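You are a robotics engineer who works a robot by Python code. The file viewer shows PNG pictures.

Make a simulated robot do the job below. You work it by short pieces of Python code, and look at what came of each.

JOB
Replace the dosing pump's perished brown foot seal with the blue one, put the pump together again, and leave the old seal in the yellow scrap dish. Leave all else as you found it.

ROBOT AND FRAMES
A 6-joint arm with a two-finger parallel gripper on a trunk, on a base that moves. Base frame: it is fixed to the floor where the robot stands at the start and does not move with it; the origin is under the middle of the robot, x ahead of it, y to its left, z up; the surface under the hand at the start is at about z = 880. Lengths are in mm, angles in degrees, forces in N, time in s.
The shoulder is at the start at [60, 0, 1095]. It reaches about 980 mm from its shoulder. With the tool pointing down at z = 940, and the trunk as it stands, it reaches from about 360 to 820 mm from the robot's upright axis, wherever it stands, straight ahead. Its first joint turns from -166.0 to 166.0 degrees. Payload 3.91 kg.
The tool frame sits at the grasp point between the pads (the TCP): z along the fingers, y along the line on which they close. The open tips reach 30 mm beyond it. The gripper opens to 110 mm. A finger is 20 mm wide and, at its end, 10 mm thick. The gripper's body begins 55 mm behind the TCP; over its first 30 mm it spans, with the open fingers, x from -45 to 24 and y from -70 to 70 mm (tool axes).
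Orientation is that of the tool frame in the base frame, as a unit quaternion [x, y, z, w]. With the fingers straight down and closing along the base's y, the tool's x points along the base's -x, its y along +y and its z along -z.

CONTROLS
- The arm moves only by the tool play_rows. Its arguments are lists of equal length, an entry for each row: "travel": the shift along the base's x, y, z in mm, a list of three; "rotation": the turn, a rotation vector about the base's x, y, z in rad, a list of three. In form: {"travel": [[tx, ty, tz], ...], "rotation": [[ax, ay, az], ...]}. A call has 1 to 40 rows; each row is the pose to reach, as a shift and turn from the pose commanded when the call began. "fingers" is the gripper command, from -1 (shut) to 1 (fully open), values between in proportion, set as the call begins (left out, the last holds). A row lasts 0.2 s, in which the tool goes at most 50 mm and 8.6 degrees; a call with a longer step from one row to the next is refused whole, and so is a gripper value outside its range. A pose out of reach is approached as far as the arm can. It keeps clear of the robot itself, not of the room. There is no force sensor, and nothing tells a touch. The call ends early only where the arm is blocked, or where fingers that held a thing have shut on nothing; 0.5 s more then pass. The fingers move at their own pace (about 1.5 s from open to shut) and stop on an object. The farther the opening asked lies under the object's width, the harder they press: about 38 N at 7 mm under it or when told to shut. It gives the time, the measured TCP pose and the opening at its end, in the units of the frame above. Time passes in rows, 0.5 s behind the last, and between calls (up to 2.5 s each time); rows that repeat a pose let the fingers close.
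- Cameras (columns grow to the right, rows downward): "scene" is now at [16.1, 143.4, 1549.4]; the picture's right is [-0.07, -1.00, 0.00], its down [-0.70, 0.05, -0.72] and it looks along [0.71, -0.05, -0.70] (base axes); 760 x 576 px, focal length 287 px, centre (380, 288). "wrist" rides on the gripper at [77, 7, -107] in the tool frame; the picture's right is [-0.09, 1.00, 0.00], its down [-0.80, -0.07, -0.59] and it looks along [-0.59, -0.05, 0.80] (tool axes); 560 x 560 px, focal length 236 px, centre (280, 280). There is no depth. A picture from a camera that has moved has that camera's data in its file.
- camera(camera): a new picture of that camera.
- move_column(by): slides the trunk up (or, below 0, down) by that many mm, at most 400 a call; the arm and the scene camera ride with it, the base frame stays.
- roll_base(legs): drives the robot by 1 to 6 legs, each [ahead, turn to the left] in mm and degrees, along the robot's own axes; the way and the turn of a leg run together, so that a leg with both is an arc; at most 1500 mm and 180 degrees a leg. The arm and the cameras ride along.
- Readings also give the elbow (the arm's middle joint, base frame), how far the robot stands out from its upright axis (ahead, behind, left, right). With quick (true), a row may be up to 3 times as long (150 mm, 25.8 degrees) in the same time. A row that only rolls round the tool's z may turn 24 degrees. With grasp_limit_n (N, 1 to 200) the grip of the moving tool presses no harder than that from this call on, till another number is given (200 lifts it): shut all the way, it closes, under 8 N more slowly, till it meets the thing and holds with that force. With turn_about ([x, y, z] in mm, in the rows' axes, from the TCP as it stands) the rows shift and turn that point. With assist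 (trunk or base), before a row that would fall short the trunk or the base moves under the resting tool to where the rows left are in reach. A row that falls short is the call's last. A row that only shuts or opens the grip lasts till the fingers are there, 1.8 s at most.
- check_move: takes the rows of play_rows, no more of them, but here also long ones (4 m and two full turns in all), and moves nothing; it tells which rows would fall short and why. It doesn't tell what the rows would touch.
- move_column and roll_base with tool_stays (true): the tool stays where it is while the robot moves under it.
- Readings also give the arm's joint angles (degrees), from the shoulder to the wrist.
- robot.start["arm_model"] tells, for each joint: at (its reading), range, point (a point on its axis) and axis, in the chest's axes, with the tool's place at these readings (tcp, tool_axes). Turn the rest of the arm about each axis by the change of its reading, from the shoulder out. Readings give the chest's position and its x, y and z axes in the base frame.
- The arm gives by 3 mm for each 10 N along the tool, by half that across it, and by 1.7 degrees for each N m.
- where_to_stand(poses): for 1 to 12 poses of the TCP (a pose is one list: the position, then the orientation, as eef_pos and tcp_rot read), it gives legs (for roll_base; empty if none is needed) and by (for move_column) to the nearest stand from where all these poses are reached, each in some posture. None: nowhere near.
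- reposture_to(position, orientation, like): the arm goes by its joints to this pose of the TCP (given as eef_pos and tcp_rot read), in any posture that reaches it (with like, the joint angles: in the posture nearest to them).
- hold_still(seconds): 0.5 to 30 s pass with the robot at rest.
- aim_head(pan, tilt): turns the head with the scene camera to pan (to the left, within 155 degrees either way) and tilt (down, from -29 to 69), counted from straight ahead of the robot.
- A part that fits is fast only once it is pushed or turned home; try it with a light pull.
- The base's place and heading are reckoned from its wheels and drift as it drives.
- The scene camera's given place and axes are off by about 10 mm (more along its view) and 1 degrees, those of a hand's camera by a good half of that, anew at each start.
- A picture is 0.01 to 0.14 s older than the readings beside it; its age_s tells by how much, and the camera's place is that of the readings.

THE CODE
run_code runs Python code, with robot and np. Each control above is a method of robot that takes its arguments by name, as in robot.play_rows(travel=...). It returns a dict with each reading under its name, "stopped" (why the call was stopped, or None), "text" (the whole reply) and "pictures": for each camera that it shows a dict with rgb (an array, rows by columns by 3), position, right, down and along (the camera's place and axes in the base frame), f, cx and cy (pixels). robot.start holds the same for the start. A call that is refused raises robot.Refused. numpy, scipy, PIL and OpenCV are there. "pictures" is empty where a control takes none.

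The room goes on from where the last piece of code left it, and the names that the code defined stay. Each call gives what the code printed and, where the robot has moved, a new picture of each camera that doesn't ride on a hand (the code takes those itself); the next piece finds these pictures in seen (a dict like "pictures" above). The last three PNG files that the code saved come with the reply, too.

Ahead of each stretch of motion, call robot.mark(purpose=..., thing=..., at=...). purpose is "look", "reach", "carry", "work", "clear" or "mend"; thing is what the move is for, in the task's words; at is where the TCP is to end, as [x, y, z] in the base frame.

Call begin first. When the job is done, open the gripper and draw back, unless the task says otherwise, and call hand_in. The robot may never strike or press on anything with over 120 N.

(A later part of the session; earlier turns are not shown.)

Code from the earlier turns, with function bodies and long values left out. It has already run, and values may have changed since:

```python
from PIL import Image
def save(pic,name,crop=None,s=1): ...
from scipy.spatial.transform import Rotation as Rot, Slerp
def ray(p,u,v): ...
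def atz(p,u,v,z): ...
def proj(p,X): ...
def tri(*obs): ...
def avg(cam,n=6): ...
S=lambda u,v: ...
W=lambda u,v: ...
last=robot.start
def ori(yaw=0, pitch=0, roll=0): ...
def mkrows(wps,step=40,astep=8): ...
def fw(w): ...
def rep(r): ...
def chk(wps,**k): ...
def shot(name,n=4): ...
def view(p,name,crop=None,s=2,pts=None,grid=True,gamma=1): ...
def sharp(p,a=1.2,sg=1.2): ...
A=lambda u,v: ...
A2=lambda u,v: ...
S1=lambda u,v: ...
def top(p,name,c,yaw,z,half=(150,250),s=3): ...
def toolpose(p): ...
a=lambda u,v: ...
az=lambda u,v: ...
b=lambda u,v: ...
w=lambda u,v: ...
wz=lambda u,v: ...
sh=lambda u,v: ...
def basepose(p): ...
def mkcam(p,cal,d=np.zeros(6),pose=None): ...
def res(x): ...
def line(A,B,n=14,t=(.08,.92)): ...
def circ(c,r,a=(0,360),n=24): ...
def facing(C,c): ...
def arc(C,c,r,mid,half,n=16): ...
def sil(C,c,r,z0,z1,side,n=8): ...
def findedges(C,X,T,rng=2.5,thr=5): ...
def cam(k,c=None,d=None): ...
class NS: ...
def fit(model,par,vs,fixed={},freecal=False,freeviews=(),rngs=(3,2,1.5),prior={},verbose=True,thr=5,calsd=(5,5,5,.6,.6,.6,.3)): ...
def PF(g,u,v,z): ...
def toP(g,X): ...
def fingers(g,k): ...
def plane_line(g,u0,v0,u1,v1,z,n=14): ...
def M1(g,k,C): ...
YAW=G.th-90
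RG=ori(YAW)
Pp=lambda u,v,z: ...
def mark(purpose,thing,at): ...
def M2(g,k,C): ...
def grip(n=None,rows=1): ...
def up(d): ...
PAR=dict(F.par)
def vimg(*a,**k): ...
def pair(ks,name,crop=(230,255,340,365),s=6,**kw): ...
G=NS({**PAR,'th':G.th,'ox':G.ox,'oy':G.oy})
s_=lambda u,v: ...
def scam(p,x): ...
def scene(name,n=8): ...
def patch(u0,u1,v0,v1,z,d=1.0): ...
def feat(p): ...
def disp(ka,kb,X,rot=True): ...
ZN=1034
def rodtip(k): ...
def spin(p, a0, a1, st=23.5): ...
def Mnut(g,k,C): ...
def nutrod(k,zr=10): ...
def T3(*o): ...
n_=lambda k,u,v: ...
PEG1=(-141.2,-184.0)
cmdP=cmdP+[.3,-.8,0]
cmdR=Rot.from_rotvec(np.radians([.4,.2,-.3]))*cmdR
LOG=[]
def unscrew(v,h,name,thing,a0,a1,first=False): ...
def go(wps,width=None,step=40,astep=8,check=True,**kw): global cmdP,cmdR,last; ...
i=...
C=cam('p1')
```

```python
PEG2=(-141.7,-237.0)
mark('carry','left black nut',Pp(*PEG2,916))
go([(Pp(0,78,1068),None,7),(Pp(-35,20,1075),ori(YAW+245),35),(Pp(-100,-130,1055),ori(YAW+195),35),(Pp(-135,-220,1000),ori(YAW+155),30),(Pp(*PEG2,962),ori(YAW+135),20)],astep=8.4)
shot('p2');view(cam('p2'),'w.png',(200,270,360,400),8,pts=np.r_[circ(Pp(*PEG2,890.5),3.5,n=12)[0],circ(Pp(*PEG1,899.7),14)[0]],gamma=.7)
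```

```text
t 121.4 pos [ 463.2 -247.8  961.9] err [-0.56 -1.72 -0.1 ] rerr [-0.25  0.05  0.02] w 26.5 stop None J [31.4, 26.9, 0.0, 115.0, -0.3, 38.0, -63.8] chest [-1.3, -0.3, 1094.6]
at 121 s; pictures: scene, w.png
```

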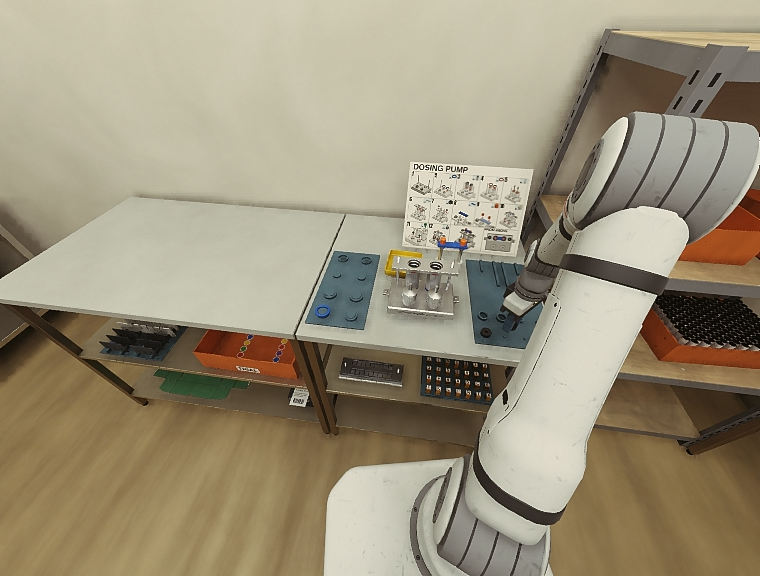

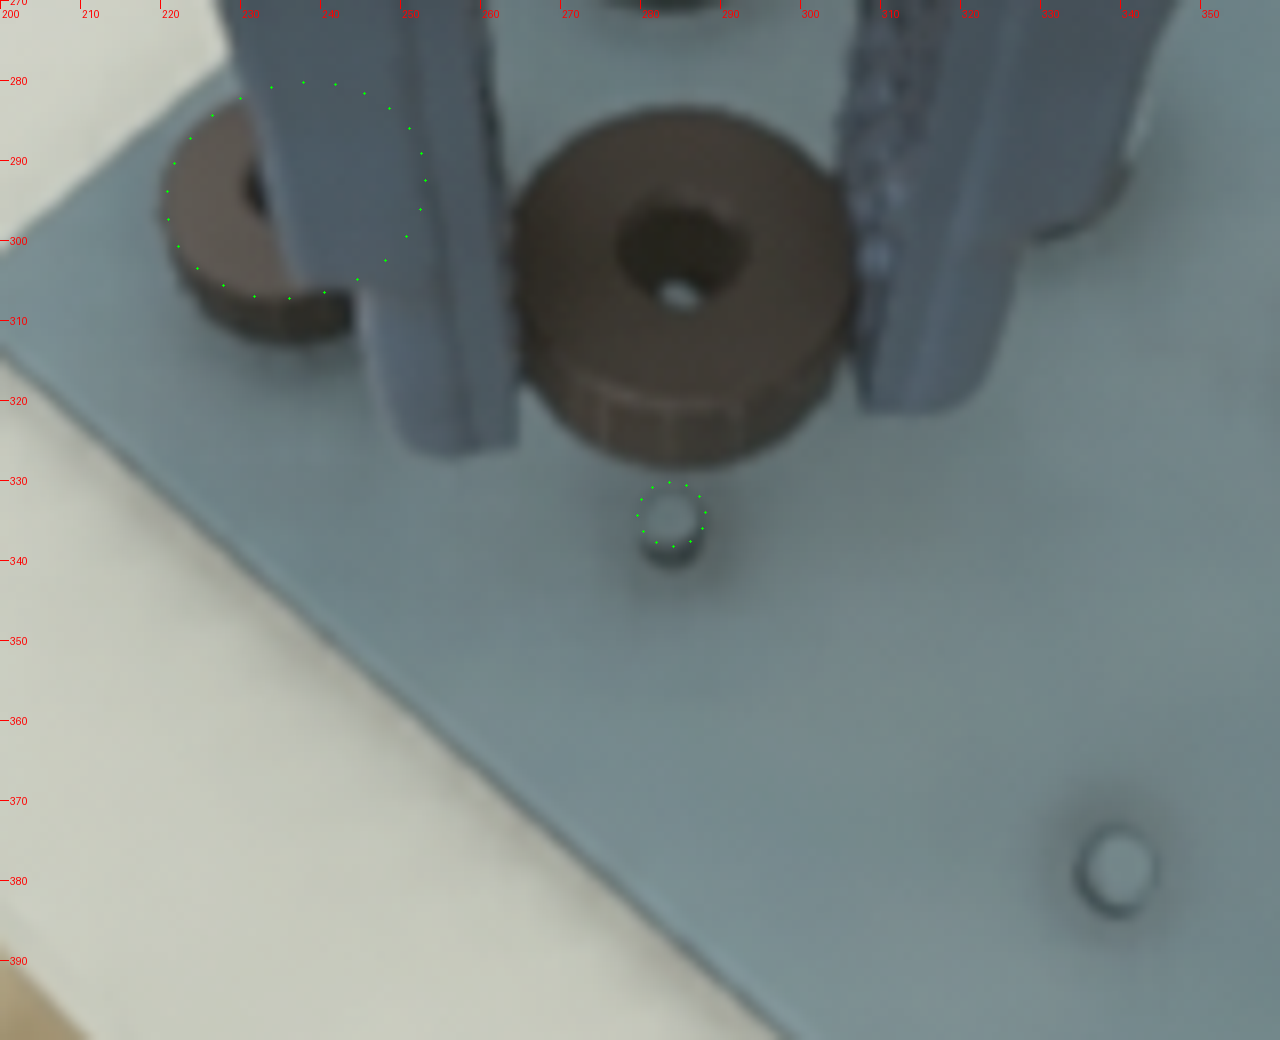

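```python
PEG2=(-141.8,-236.2)
go([(Pp(*PEG2,930),None,16),(Pp(*PEG2,916.3),None,5)])
assert last['eef_pos'][2]<920
mark('clear','left black nut',Pp(*PEG2,945))
go([(cmdP,)],width=40);shot('p2o')
go([(Pp(*PEG2,945),None,15)])
mark('reach','head plate',Pp(0,0,1016))
go([(Pp(-120,-190,1030),ori(YAW+95),40),(Pp(-65,-95,1075),ori(YAW+45),40),(Pp(-8,-10,1072),ori(YAW+5),40),(Pp(0,0,1058),RG,20)],astep=8.4,width=76)
shot('h1',8)
def Mpl(g,k,C):
    l=lambda *a:plane_line(g,*a)
    L=[l(-g.pw,g.pl,g.pw,g.pl,g.zp,10),l(g.pw,-60,g.pw,g.pl,g.zp,24),l(-g.pw,60,-g.pw,g.pl,g.zp,6),l(-g.pw,-70,-g.pw,-35,g.zp,6)]
    L+=[circ(PF(g,0,s*32,g.zp),g.rh) for s in(-1,1)]+[circ(PF(g,0,78,g.zr),3.6,n=12)]
    return L
F=fit(Mpl,dict(ox=G.ox,oy=G.oy,th=G.th,rh=18.5,zp=1001.4),['h1'],fixed=PAR)
view(F.C['h1'],'w.png',(200,240,400,540),4,pts=F.pts['h1']);pair(['p2o'],'w2.png',gamma=.7)
```

```text
t 122.8 pos [ 464.4 -246.   917.2] err [ 0.57 -0.72  0.9 ] rerr [-0.25  0.05  0.13] w 26.6 stop None J [31.2, 31.8, 0.0, 115.9, -0.4, 32.1, -63.6] chest [-1.5, -0.4, 1094.7]
t 123.3 pos [ 463.9 -245.6  916.6] err [ 0.07 -0.32  0.3 ] rerr [-0.25  0.05  0.13] w 39.3 stop None J [31.3, 31.9, 0.0, 115.9, -0.4, 32.0, -63.6] chest [-1.3, -0.5, 1094.6]
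t 124.2 pos [ 462.3 -245.3  945.4] err [-1.53 -0.02  0.4 ] rerr [-0.36  0.01  0.13] w 39.6 stop None J [31.2, 28.6, 0.0, 115.7, -0.4, 35.5, -63.6] chest [-1.2, -0.4, 1094.6]
t 128.1 pos [ 652.1  -45.5 1057.3] err [-0.41 -0.97 -0.7 ] rerr [ 0.18  0.14 -0.09] w 75.3 stop None J [4.4, 33.4, 0.0, 85.4, 0.2, 61.3, 97.8] chest [-1.4, -0.4, 1094.6]
ox=652.59(0.07) oy=-44.45(0.08) th=-12.43(0.09) rh=19.33(0.09) zp=1000.61(0.29) | n 93 rms 0.45
at 128 s; pictures: scene, w.png, w2.png
```

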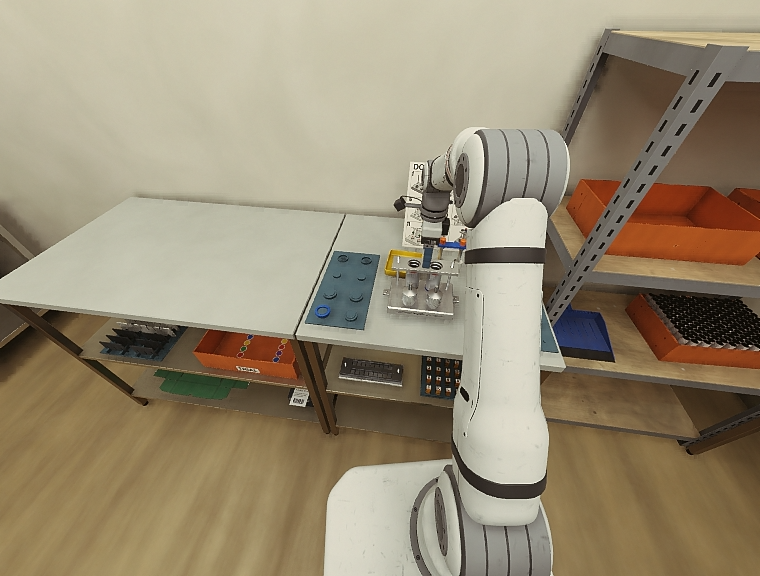

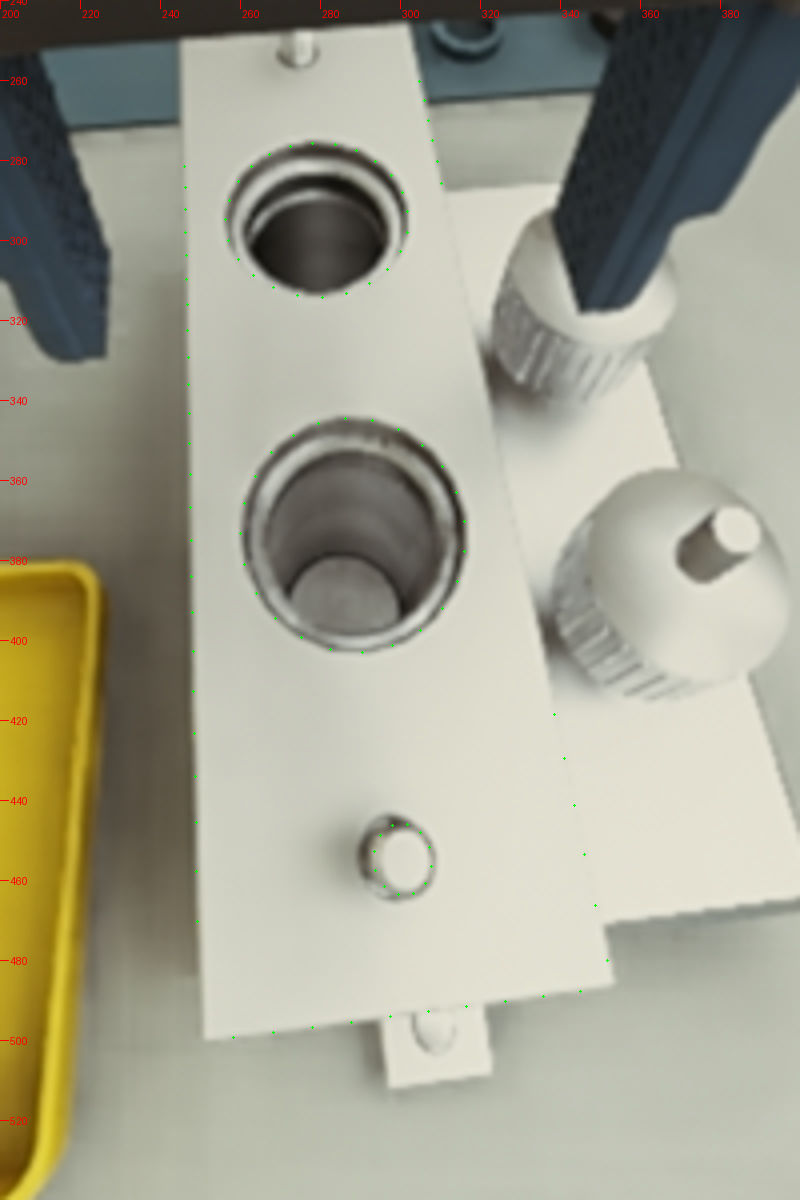

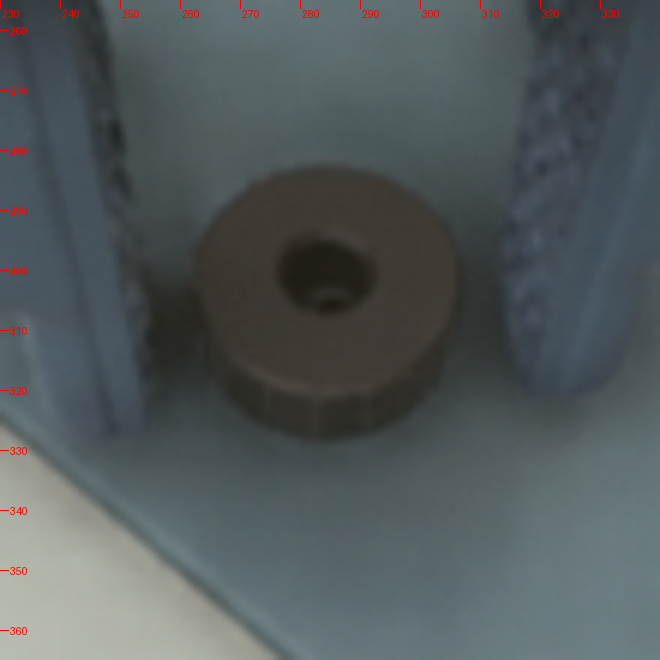

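```python
ZH=1022.5
mark('reach','head plate',Pp(0,0,ZH))
go([(Pp(0,0,1032),None,13),(Pp(0,0,ZH),None,6)])
shot('h2')
mark('work','head plate',Pp(0,0,ZH+14))
grip();shot('h2g')
go([(up(14),None,3.5)]);shot('h3')
XB=np.r_[patch(-105,-90,-100,100,909),patch(-100,-50,90,100,909),patch(50,190,0,125,905,2),patch(-76,-66,31,41,987,.5)]
disp('h2','h2g',XB);disp('h2g','h3',XB)
pair(['h2g','h3'],'w.png',(220,240,400,540),4)
view(scene('s6'),'s.png',(385,230,465,320),10)
```

```text
t 129.4 pos [ 652.3  -45.4 1022.1] err [-0.21 -0.87 -0.4 ] rerr [0.18 0.14 0.07] w 75.3 stop None J [4.4, 35.6, 0.0, 87.5, 0.2, 57.0, 97.7] chest [-1.3, -0.4, 1094.6]
t 130.9 pos [ 652.8  -44.6 1022.3] err [ 0.29 -0.07 -0.2 ] rerr [0.11 0.23 0.07] w 55.5 stop None J [4.4, 35.7, 0.0, 87.5, 0.2, 57.0, 97.7] chest [-1.0, -0.4, 1094.6]
t 132.0 pos [ 652.3  -45.3 1037. ] err [-0.21 -0.77  0.5 ] rerr [0.18 0.14 0.07] w 55.5 stop None J [4.4, 34.7, 0.0, 86.7, 0.2, 58.7, 97.7] chest [-1.1, -0.4, 1094.6]
h2 -> h2g lag uvz [-0.    0.11 -0.65] rot [ 0.   -0.01 -0.01] cost 0.572
h2g -> h3 lag uvz [-0.1  -0.04  0.4 ] rot [ 0.08  0.03 -0.05] cost 0.348
at 132 s; pictures: scene, w.png, s.png
```

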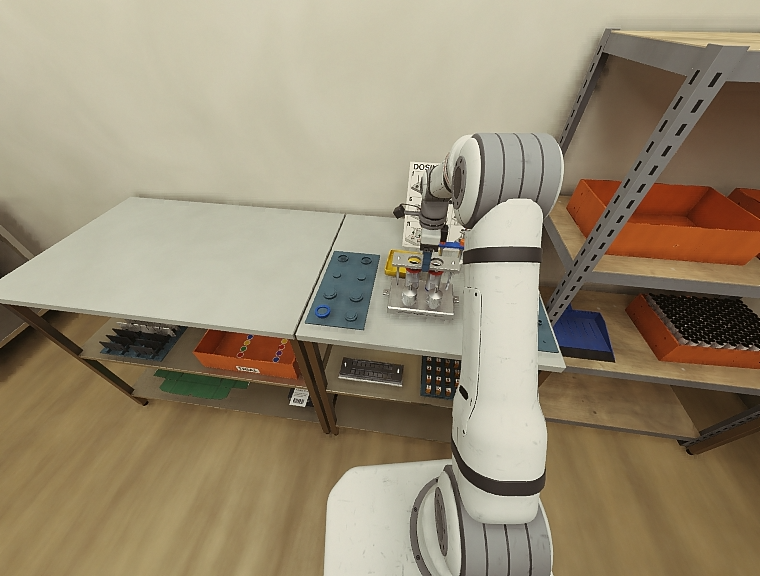

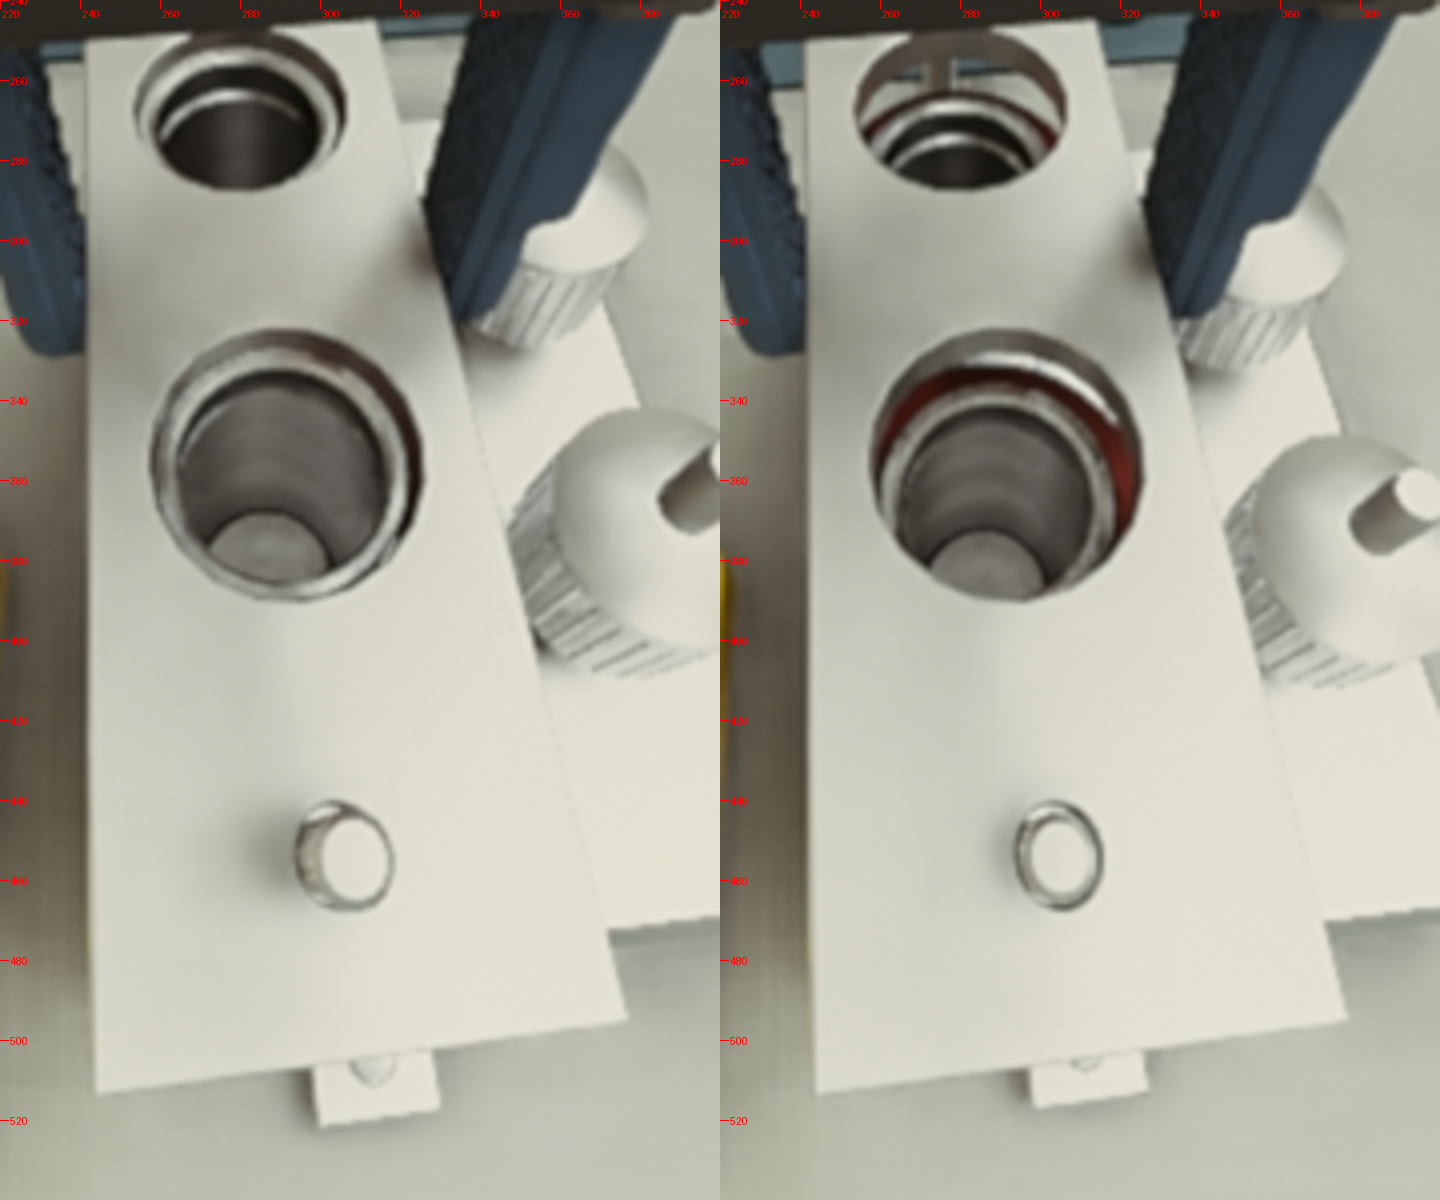

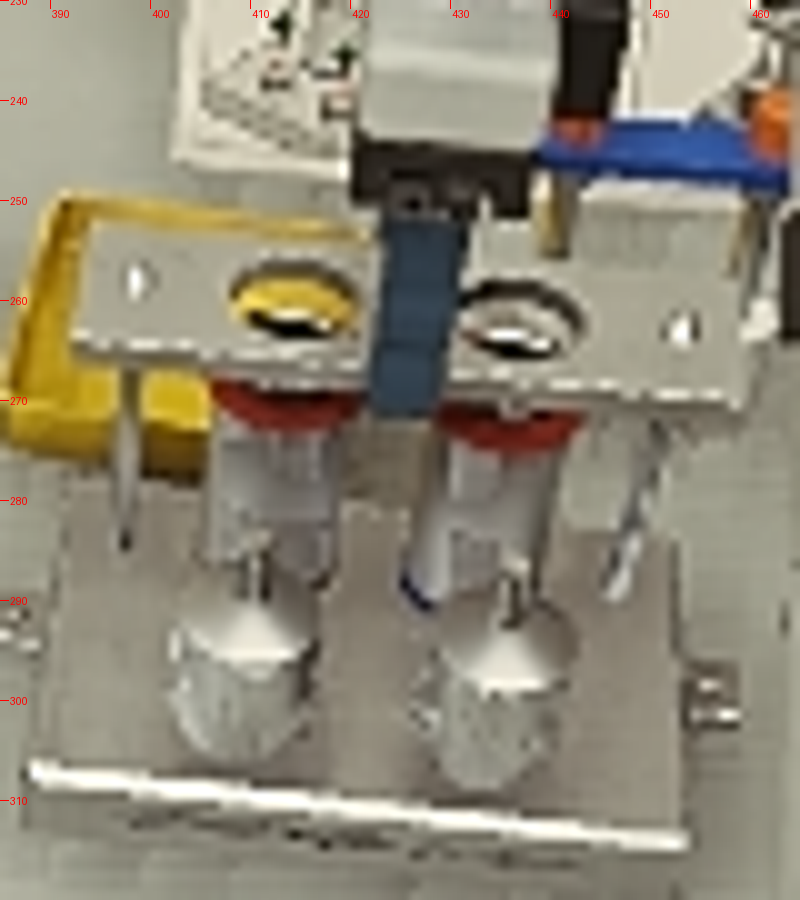

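```python
HP=(-3,-262)
mark('carry','head plate',Pp(*HP,914.5))
go([(Pp(0,0,1057),None,6),(Pp(0,0,1072),None,15)]);shot('h4',8)
go([(Pp(0,-20,1078),None,21),(Pp(-2,-190,1076),None,43),(Pp(-3,-245,1035),None,36),(Pp(*HP,980),None,30),(Pp(*HP,932),None,24),(Pp(*HP,920),None,6),(Pp(*HP,914.5),None,3)])
shot('h5')
pair(['h4','h5'],'w.png',(200,240,400,540),3.5)
```

```text
t 133.5 pos [ 652.3  -45.3 1072.4] err [-0.21 -0.77  0.4 ] rerr [0.11 0.23 0.07] w 55.5 stop None J [4.3, 32.6, 0.0, 84.3, 0.2, 63.2, 97.8] chest [-0.9, -0.4, 1094.6]
t 136.9 pos [ 593.9 -300.6  916.1] err [-0.1  -0.66  1.6 ] rerr [0.18 0.14 0.07] w 55.5 stop None J [29.4, 46.3, 0.0, 86.4, 0.1, 47.5, 72.7] chest [-1.2, -0.4, 1094.7]
at 137 s; pictures: scene, w.png
```

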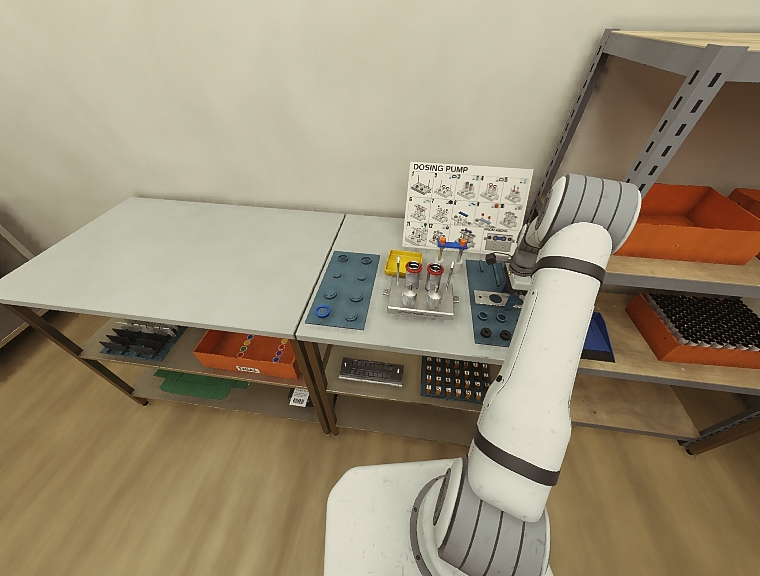

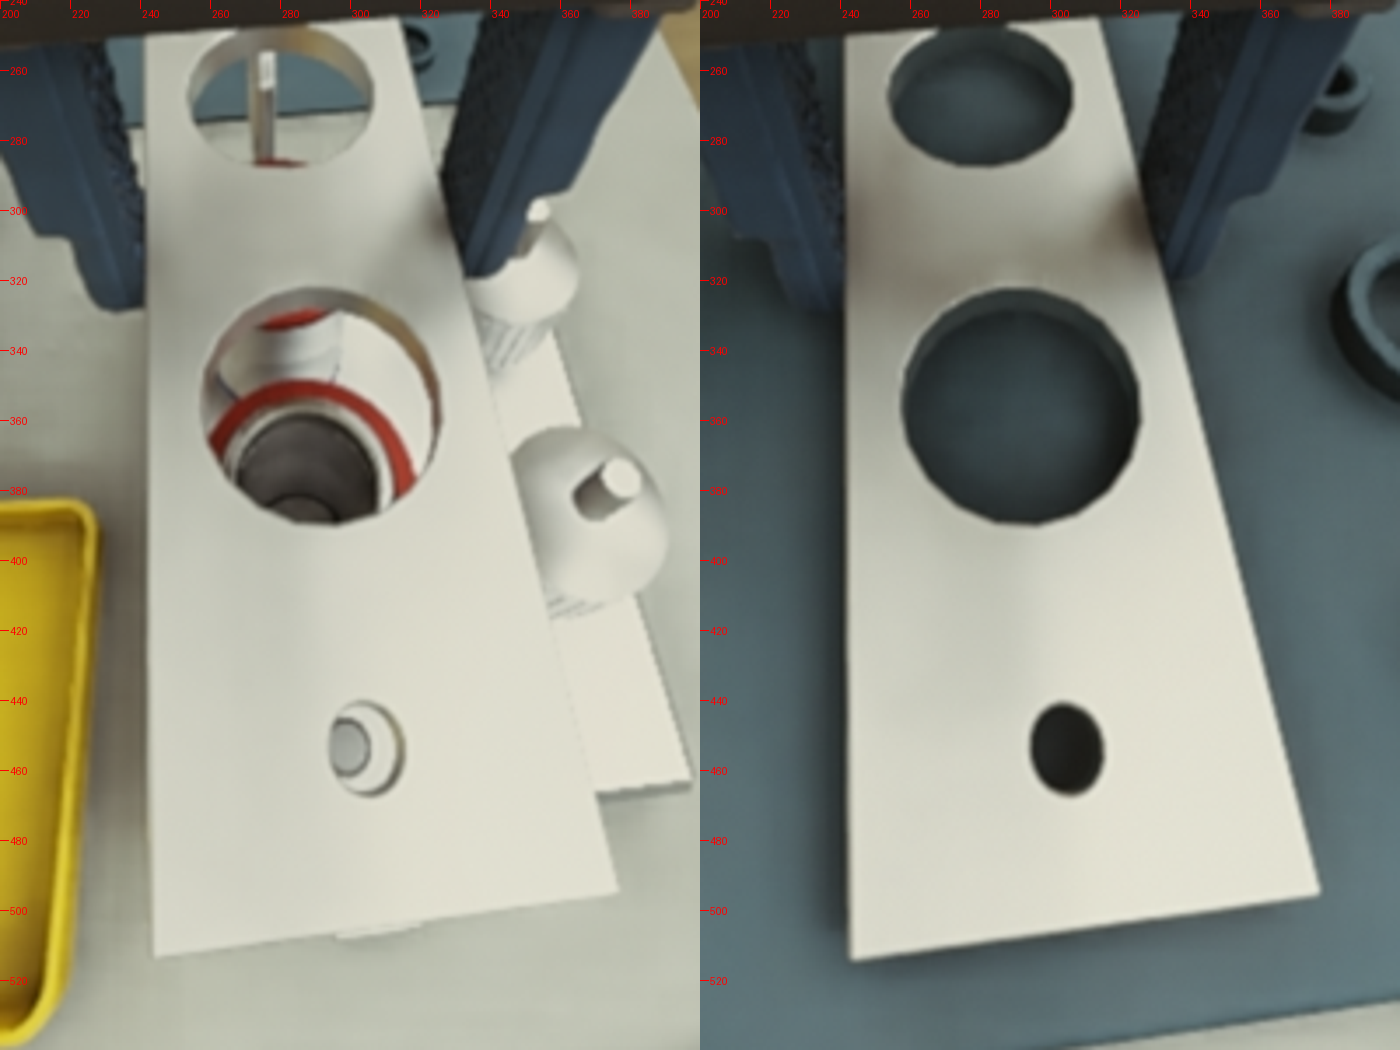

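```python
mark('clear','head plate',Pp(*HP,945))
go([(cmdP,)],width=68);shot('h5o')
mark('reach','left barrel',Pp(0,32,1062))
go([(Pp(*HP,945),None,16),(Pp(-3,-225,1030),None,45),(Pp(-2,-140,1075),None,45),(Pp(0,15,1075),None,45),(Pp(0,32,1062),None,22)])
shot('b1',10)
pair(['h5','h5o'],'w2.png',(200,240,400,540),3)
def Mb(g,k,C):
    L=[]
    for c in (Pp(g.u1,g.v1,0),Pp(g.u2,g.v2,0)):
        z=lambda h:c+[0,0,h]
        L+=[arc(C,z(g.zs),g.ro,180,85),arc(C,z(g.zs-g.ts),g.ro,0,60),arc(C,z(g.zt),g.rsp,180,80)]
    return L
FB=fit(Mb,dict(u1=0,v1=32,u2=0,v2=-32,ro=23.5,ts=4,zt=998,rsp=18),['b1'],fixed=dict(zs=991.4))
view(sharp(FB.C['b1']),'w.png',(220,240,400,450),6,pts=np.r_[FB.pts['b1'],circ(Pp(0,32,913),22)[0]])
```

```text
t 138.2 pos [ 594.2 -300.7  916. ] err [ 0.2  -0.76  1.5 ] rerr [0.09 0.07 0.07] w 68.4 stop None J [29.4, 46.3, 0.0, 86.3, 0.1, 47.4, 72.7] chest [-1.4, -0.3, 1094.7]
t 141.4 pos [ 659.9  -13.9 1062.8] err [ 0.6  -0.64  0.8 ] rerr [0.18 0.14 0.07] w 68.4 stop None J [1.3, 34.1, 0.0, 83.5, 0.1, 62.5, 100.8] chest [-1.3, -0.5, 1094.6]
u1=-0.23(0.12) v1=32.75(0.21) u2=-0.41(0.15) v2=-30.62(0.48) ro=24.56(0.15) ts=3.63(1.09) zt=997.92(0.84) rsp=18.34(0.30) | n 92 rms 0.3
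at 141 s; pictures: scene, w2.png, w.png
```

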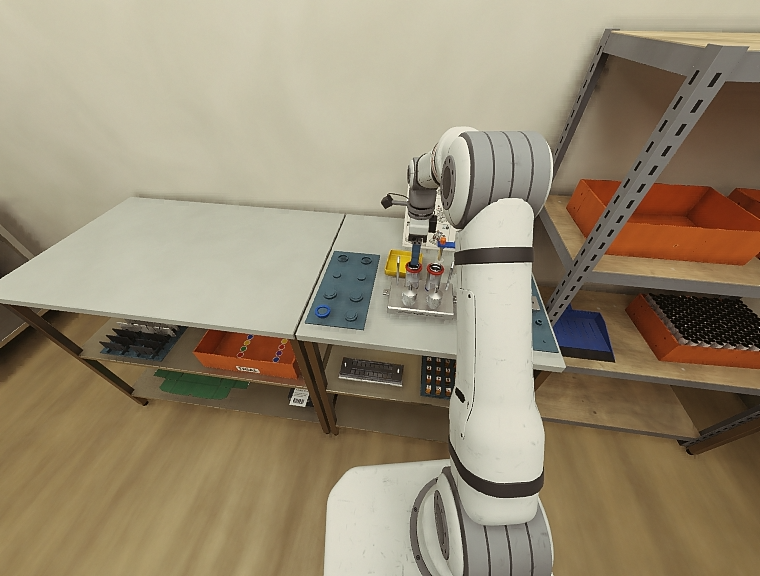

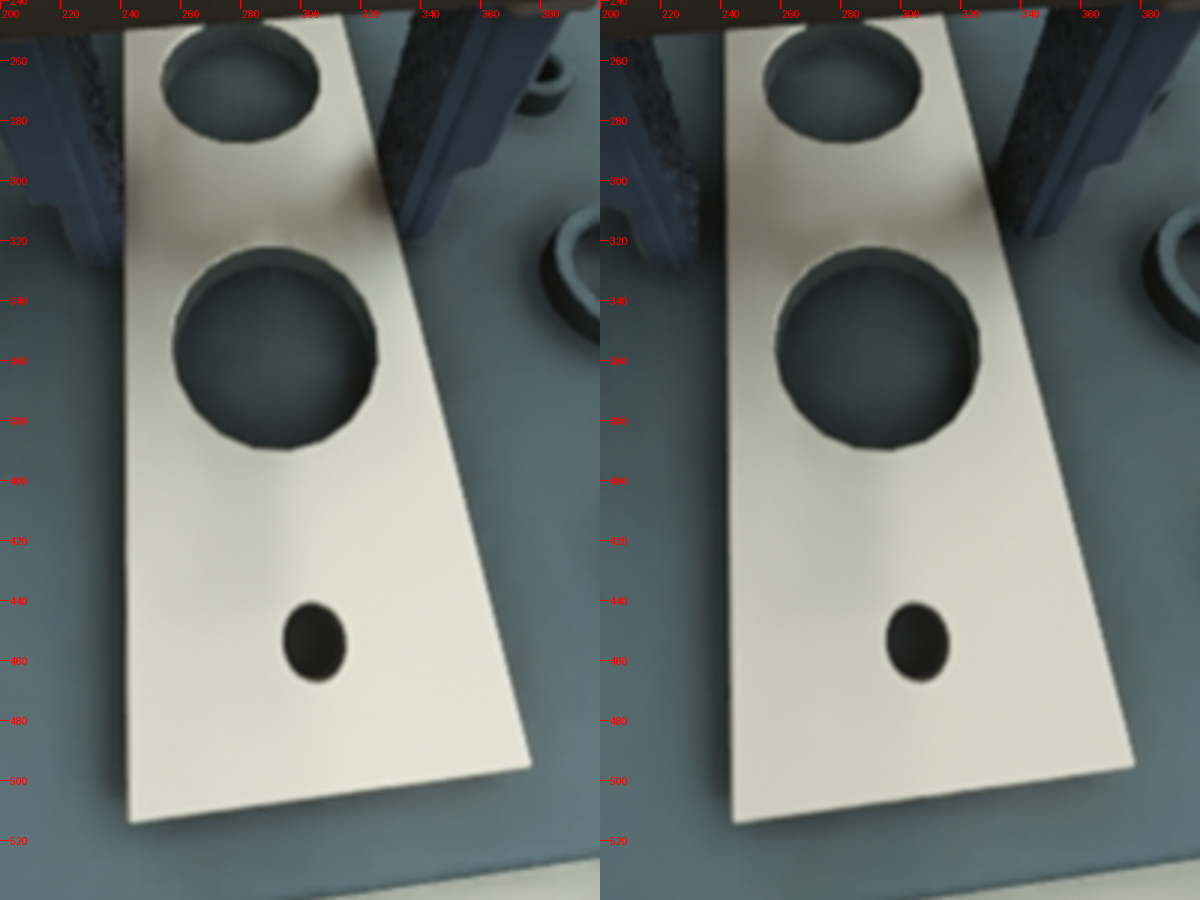

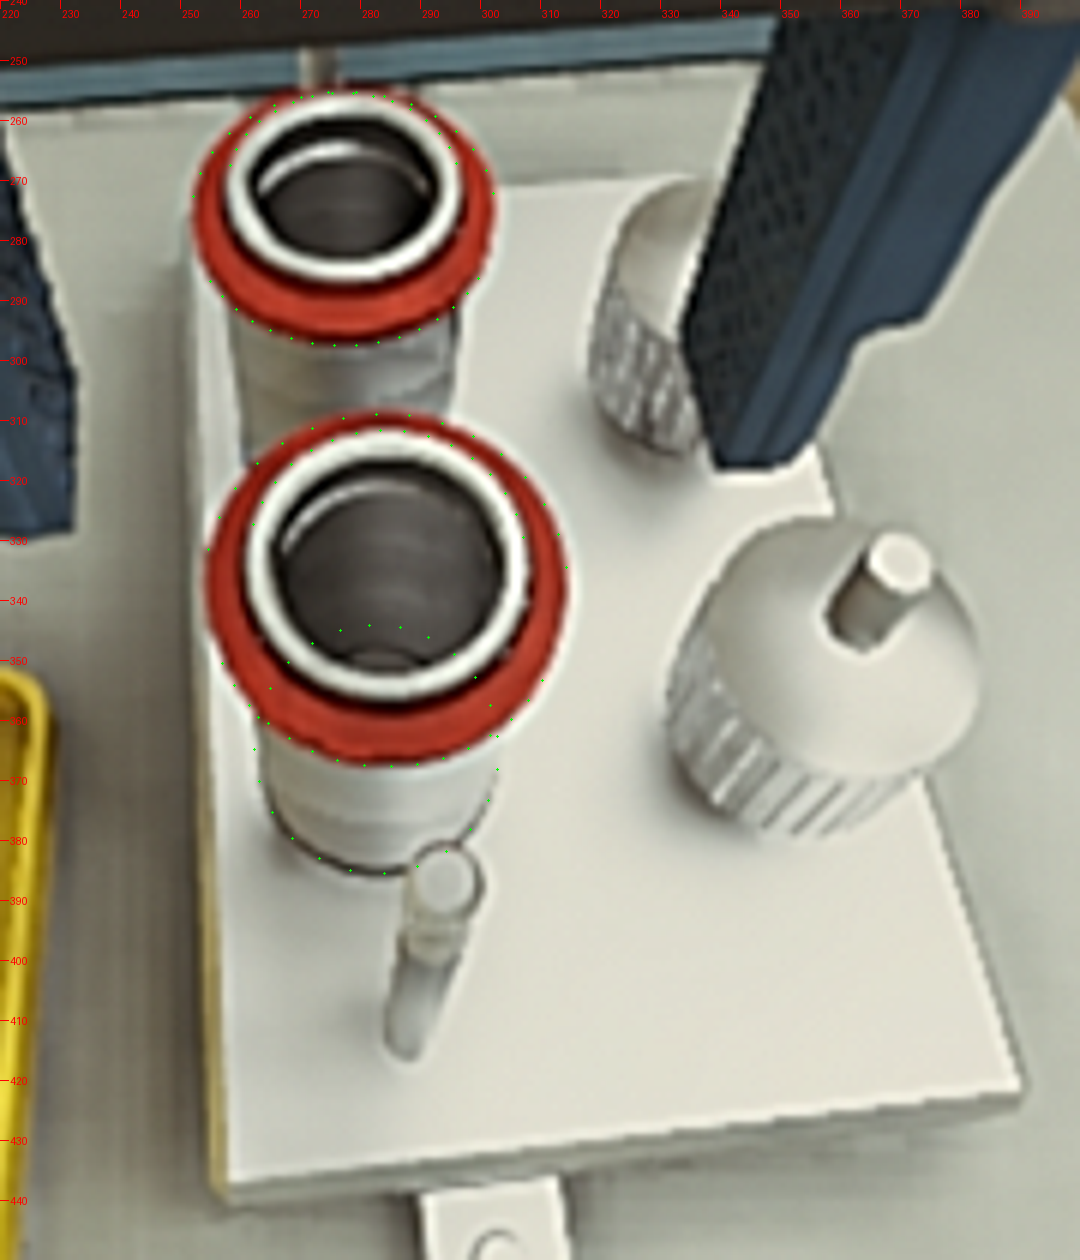

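```python
def Msp(g,k,C):
    return [arc(C,Pp(g.u,g.v,g.zt),g.ri,180,50 if k!='b1' else 80,14)]
F=fit(Msp,dict(u=0,v=-32,zt=998.5,ri=15),['y6','n1t','n1','n2b','b1','h1'],rngs=(2,1.5))
def Mst(g,k,C):
    return [arc(C,Pp(g.u,g.v,g.zt),g.r,0,75),arc(C,Pp(g.u,g.v,g.zt),g.r,180,75)]
print(T3(n_('a1',333,358),n_('n2',993,560),w(641,586)))
FS=fit(Mst,dict(u=43,v=199,zt=890,r=14),['a1','n2','n2b','n2u4','w0'],rngs=(2.5,1.5),thr=2)
def Mbl(g,k,C):
    return [arc(C,Pp(g.u,g.v,g.zt),g.r,180,80),arc(C,Pp(g.u,g.v,g.zt-4),g.r,0,70)]
print(T3(n_('n2',1170,225),w(792,437)))
FN=fit(Mbl,dict(u=-128,v=287,zt=895,r=22),['n2','n2b','n2u4','w0'],rngs=(3,2,1.5))
Image.fromarray(np.hstack([vimg(FS.C['n2u4'],(330,250,560,560),3,pts=np.r_[FS.pts['n2u4'],FN.pts['n2u4']]),vimg(FS.C['n2'],(330,250,560,560),3,pts=np.r_[FS.pts['n2'],FN.pts['n2']])])).save('w.png')
top(cam('a2'),'t.png',(G.ox,G.oy),G.th,905,(260,200),2)
```

```text
u=-0.17(0.17) v=-31.60(0.16) zt=996.92(0.70) ri=14.41(0.36) | n 52 rms 0.57
(array([ 37.69, 199.89, 893.02]), [0.2, 0.4, 0.4])
u=41.23(0.22) v=200.38(0.26) zt=889.31(0.56) r=13.60(0.14) | n 100 rms 0.68
(array([-132.76,  285.62,  899.16]), [0.4, 0.4])
u=-128.87(0.34) v=283.32(0.39) zt=895.64(0.46) r=19.93(0.16) | n 95 rms 0.64
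at 141 s; pictures: w.png, t.png
```

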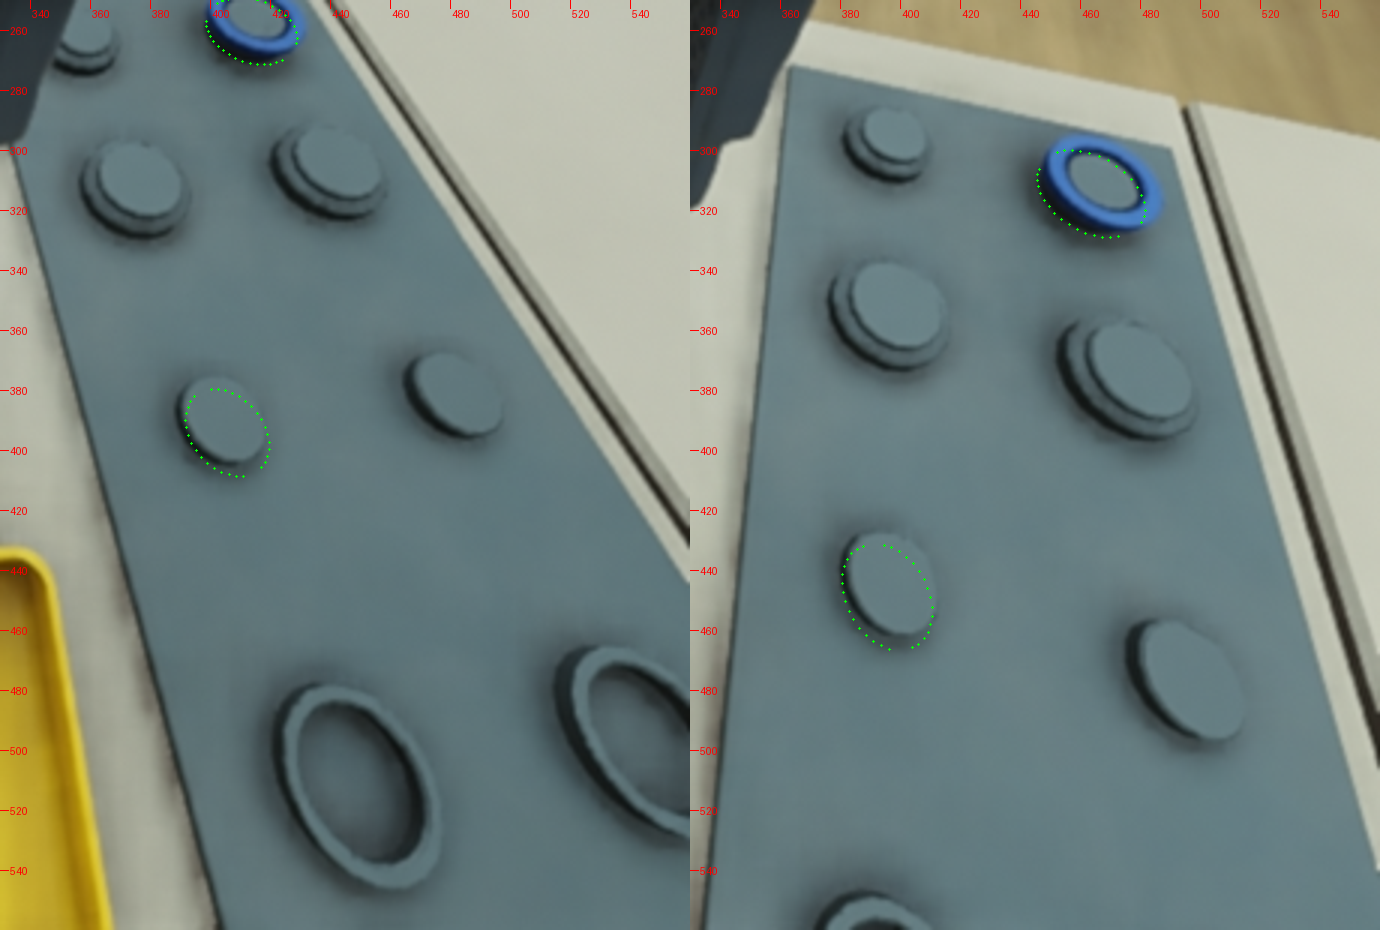

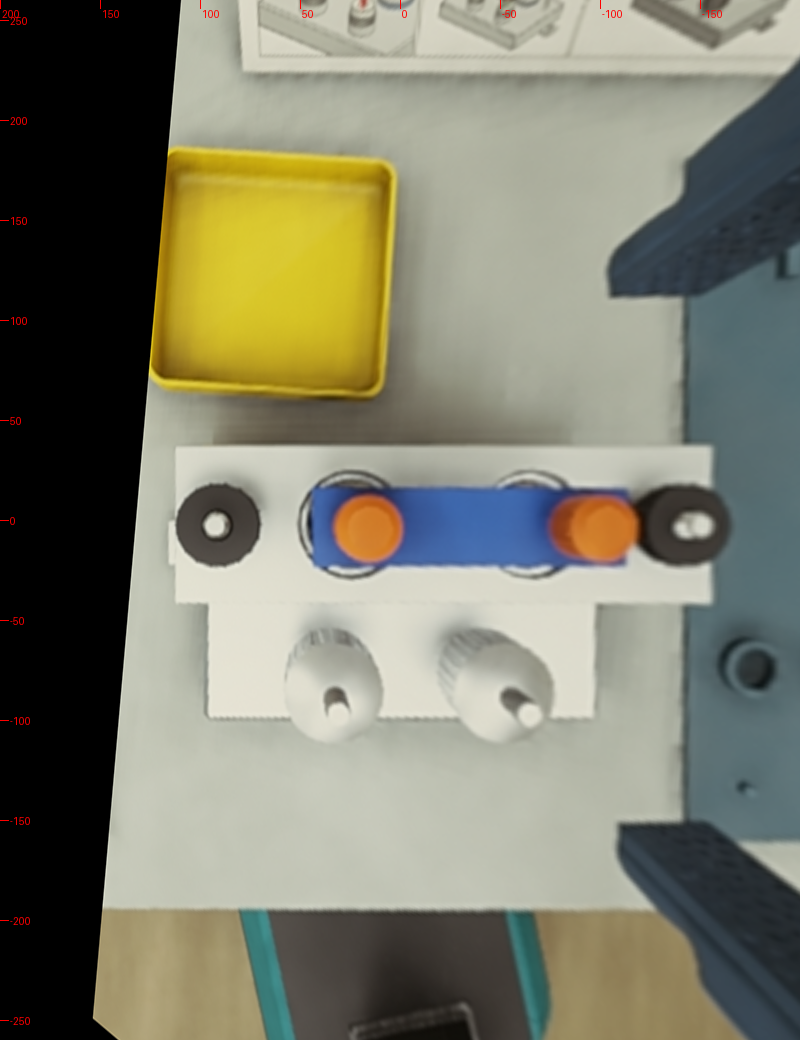

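```python
FS=fit(Mst,dict(u=37.7,v=199.9,zt=892,r=13.5),['a1','n2','n2b','n2u4','w0'],rngs=(1.5,1.2),thr=2)
FN=fit(Mbl,dict(u=-132.8,v=285.6,zt=899,r=21.5),['n2','n2b','w0'],rngs=(2,1.5))
ZB=1023
mark('reach','left barrel',Pp(-.2,32.3,ZB))
go([(Pp(-.2,32.3,1034),None,14),(Pp(-.2,32.3,ZB),None,4)],width=50)
shot('b2',10)
def Mb2(g,k,C):
    c=Pp(g.u,g.v,0);z=lambda h:c+[0,0,h];c2=Pp(g.us,g.vs,0)
    return [arc(C,c2+[0,0,g.zs],g.ro,180,50),arc(C,c2+[0,0,g.zs-g.ts],g.ro,0,50),arc(C,z(g.zt),g.rsp,180,80),arc(C,z(g.zt),g.rsp,0,80),circ(z(g.zt),g.ri)]
FB=fit(Mb2,dict(u=0,v=32.3,us=0,vs=32.3,ro=24.5,ts=4,zt=998,rsp=18,ri=15,zs=991.4),['b1','b2'],freeviews=['b1','b2'],rngs=(2,1.5))
view(sharp(FB.C['b2']),'w.png',(220,240,360,380),8,pts=FB.pts['b2'])
```

```text
u=37.62(0.10) v=199.28(0.19) zt=893.81(0.37) r=13.11(0.07) | n 151 rms 0.49
u=-131.88(0.24) v=284.51(0.28) zt=903.32(0.35) r=21.03(0.13) | n 82 rms 0.49
t 143.0 pos [ 659.9  -13.4 1022.6] err [ 0.74 -0.47 -0.4 ] rerr [0.18 0.14 0.07] w 50.2 stop None J [1.3, 36.3, 0.0, 86.1, 0.2, 57.7, 100.8] chest [-1.2, -0.4, 1094.6]
u=-0.31(0.46) v=32.06(1.90) us=-0.18(0.47) vs=31.89(1.91) ro=24.73(0.63) ts=4.93(1.75) zt=995.04(3.80) rsp=18.90(0.46) ri=15.94(0.40) zs=989.90(3.90) | n 170 rms 0.39
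b1 [ 0.09 -0.02 -0.01  0.   -0.   -0.  ]
b2 [-0.09  0.02  0.02  0.01  0.    0.  ]
at 143 s; pictures: scene, w.png
```

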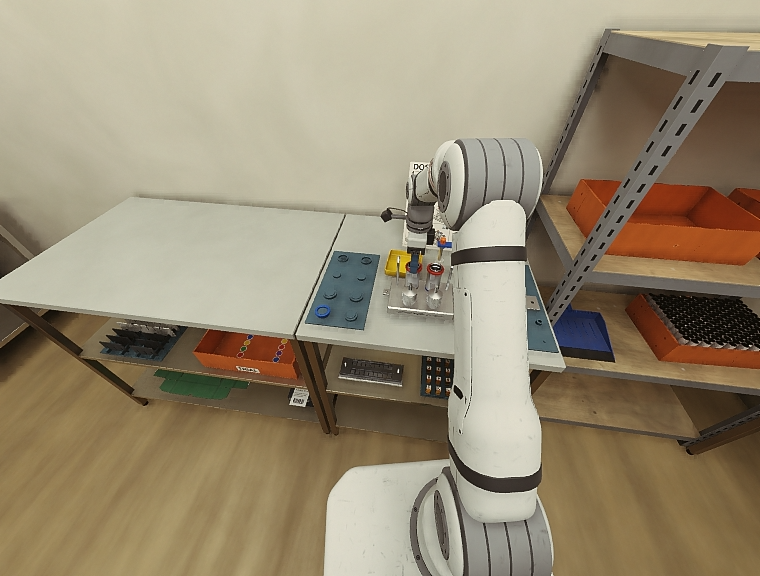

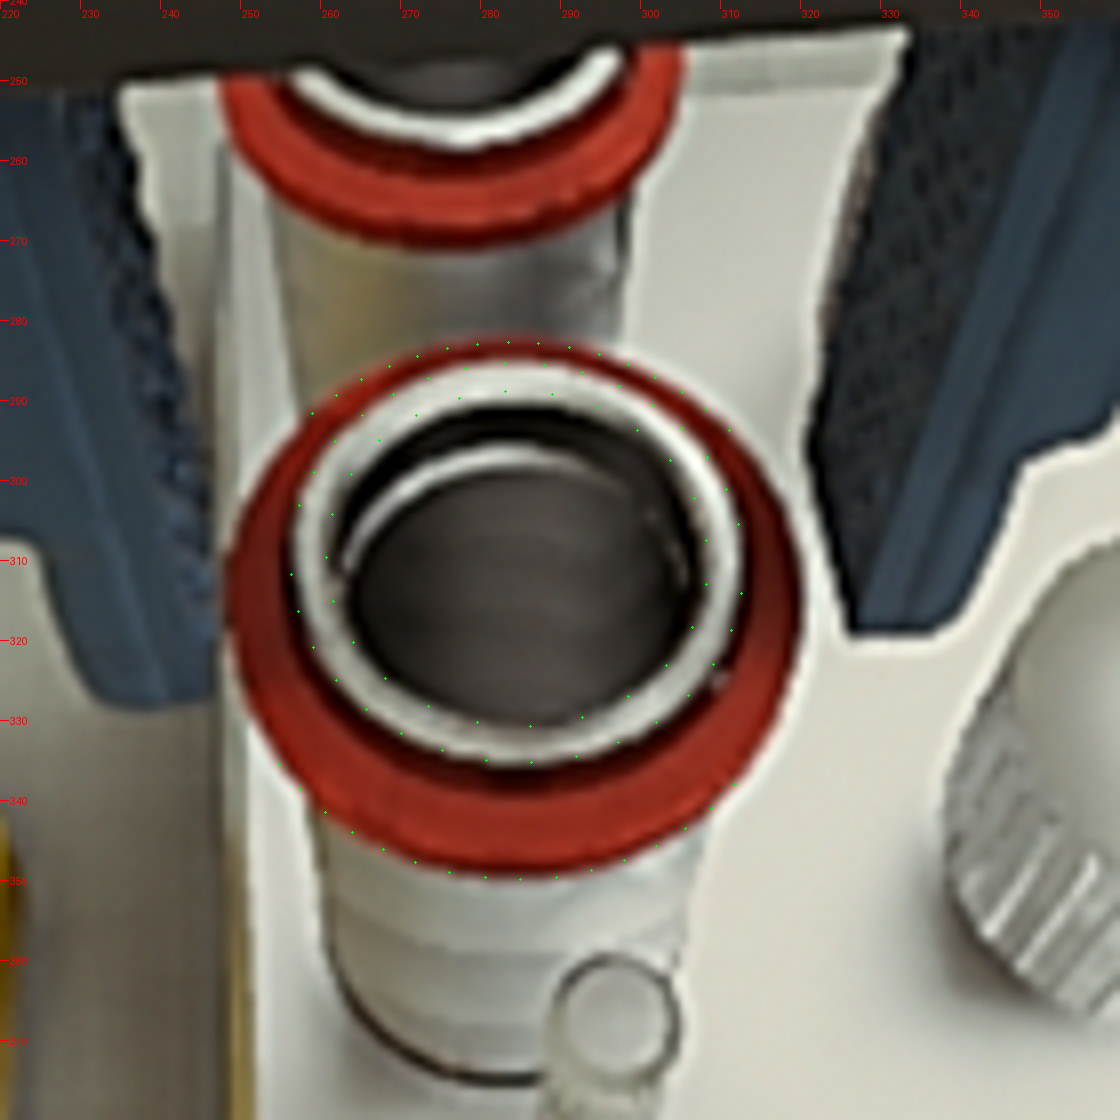

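```python
ZB=1022.2;BL=(-.2,32.3)
mark('work','left barrel',Pp(*BL,ZB+9))
go([(Pp(*BL,ZB),)]*2,width=0);shot('b2g')
go([(up(9),None,3)]);shot('b3')
XB2=np.r_[XB,patch(-6,6,72,84,1023,.4),patch(-50,45,90,100,909)]
disp('b2','b2g',XB2);disp('b2g','b3',XB2)
pair(['b2g','b3'],'w.png',(225,260,345,390),6,gamma=.8)
```

```text
t 143.9 pos [ 659.2  -12.2 1023.2] err [0.04 0.73 1.  ] rerr [ 0.07 -0.09  0.07] w 36.9 stop None J [1.3, 36.2, 0.0, 86.4, 0.1, 57.2, 100.8] chest [-1.1, -0.4, 1094.6]
t 144.8 pos [ 660.2  -13.5 1030.8] err [ 1.04 -0.57 -0.4 ] rerr [ 0.16 -0.02  0.16] w 36.9 stop None J [1.4, 35.8, 0.0, 85.9, 0.1, 58.4, 100.7] chest [-0.9, -0.4, 1094.6]
b2 -> b2g lag uvz [-0.2   0.12  0.03] rot [ 0.01 -0.2  -0.03] cost 0.4
b2g -> b3 lag uvz [ 0.09 -0.38 -1.75] rot [-0.25  0.36  0.03] cost 0.2
at 145 s; pictures: scene, w.png
```

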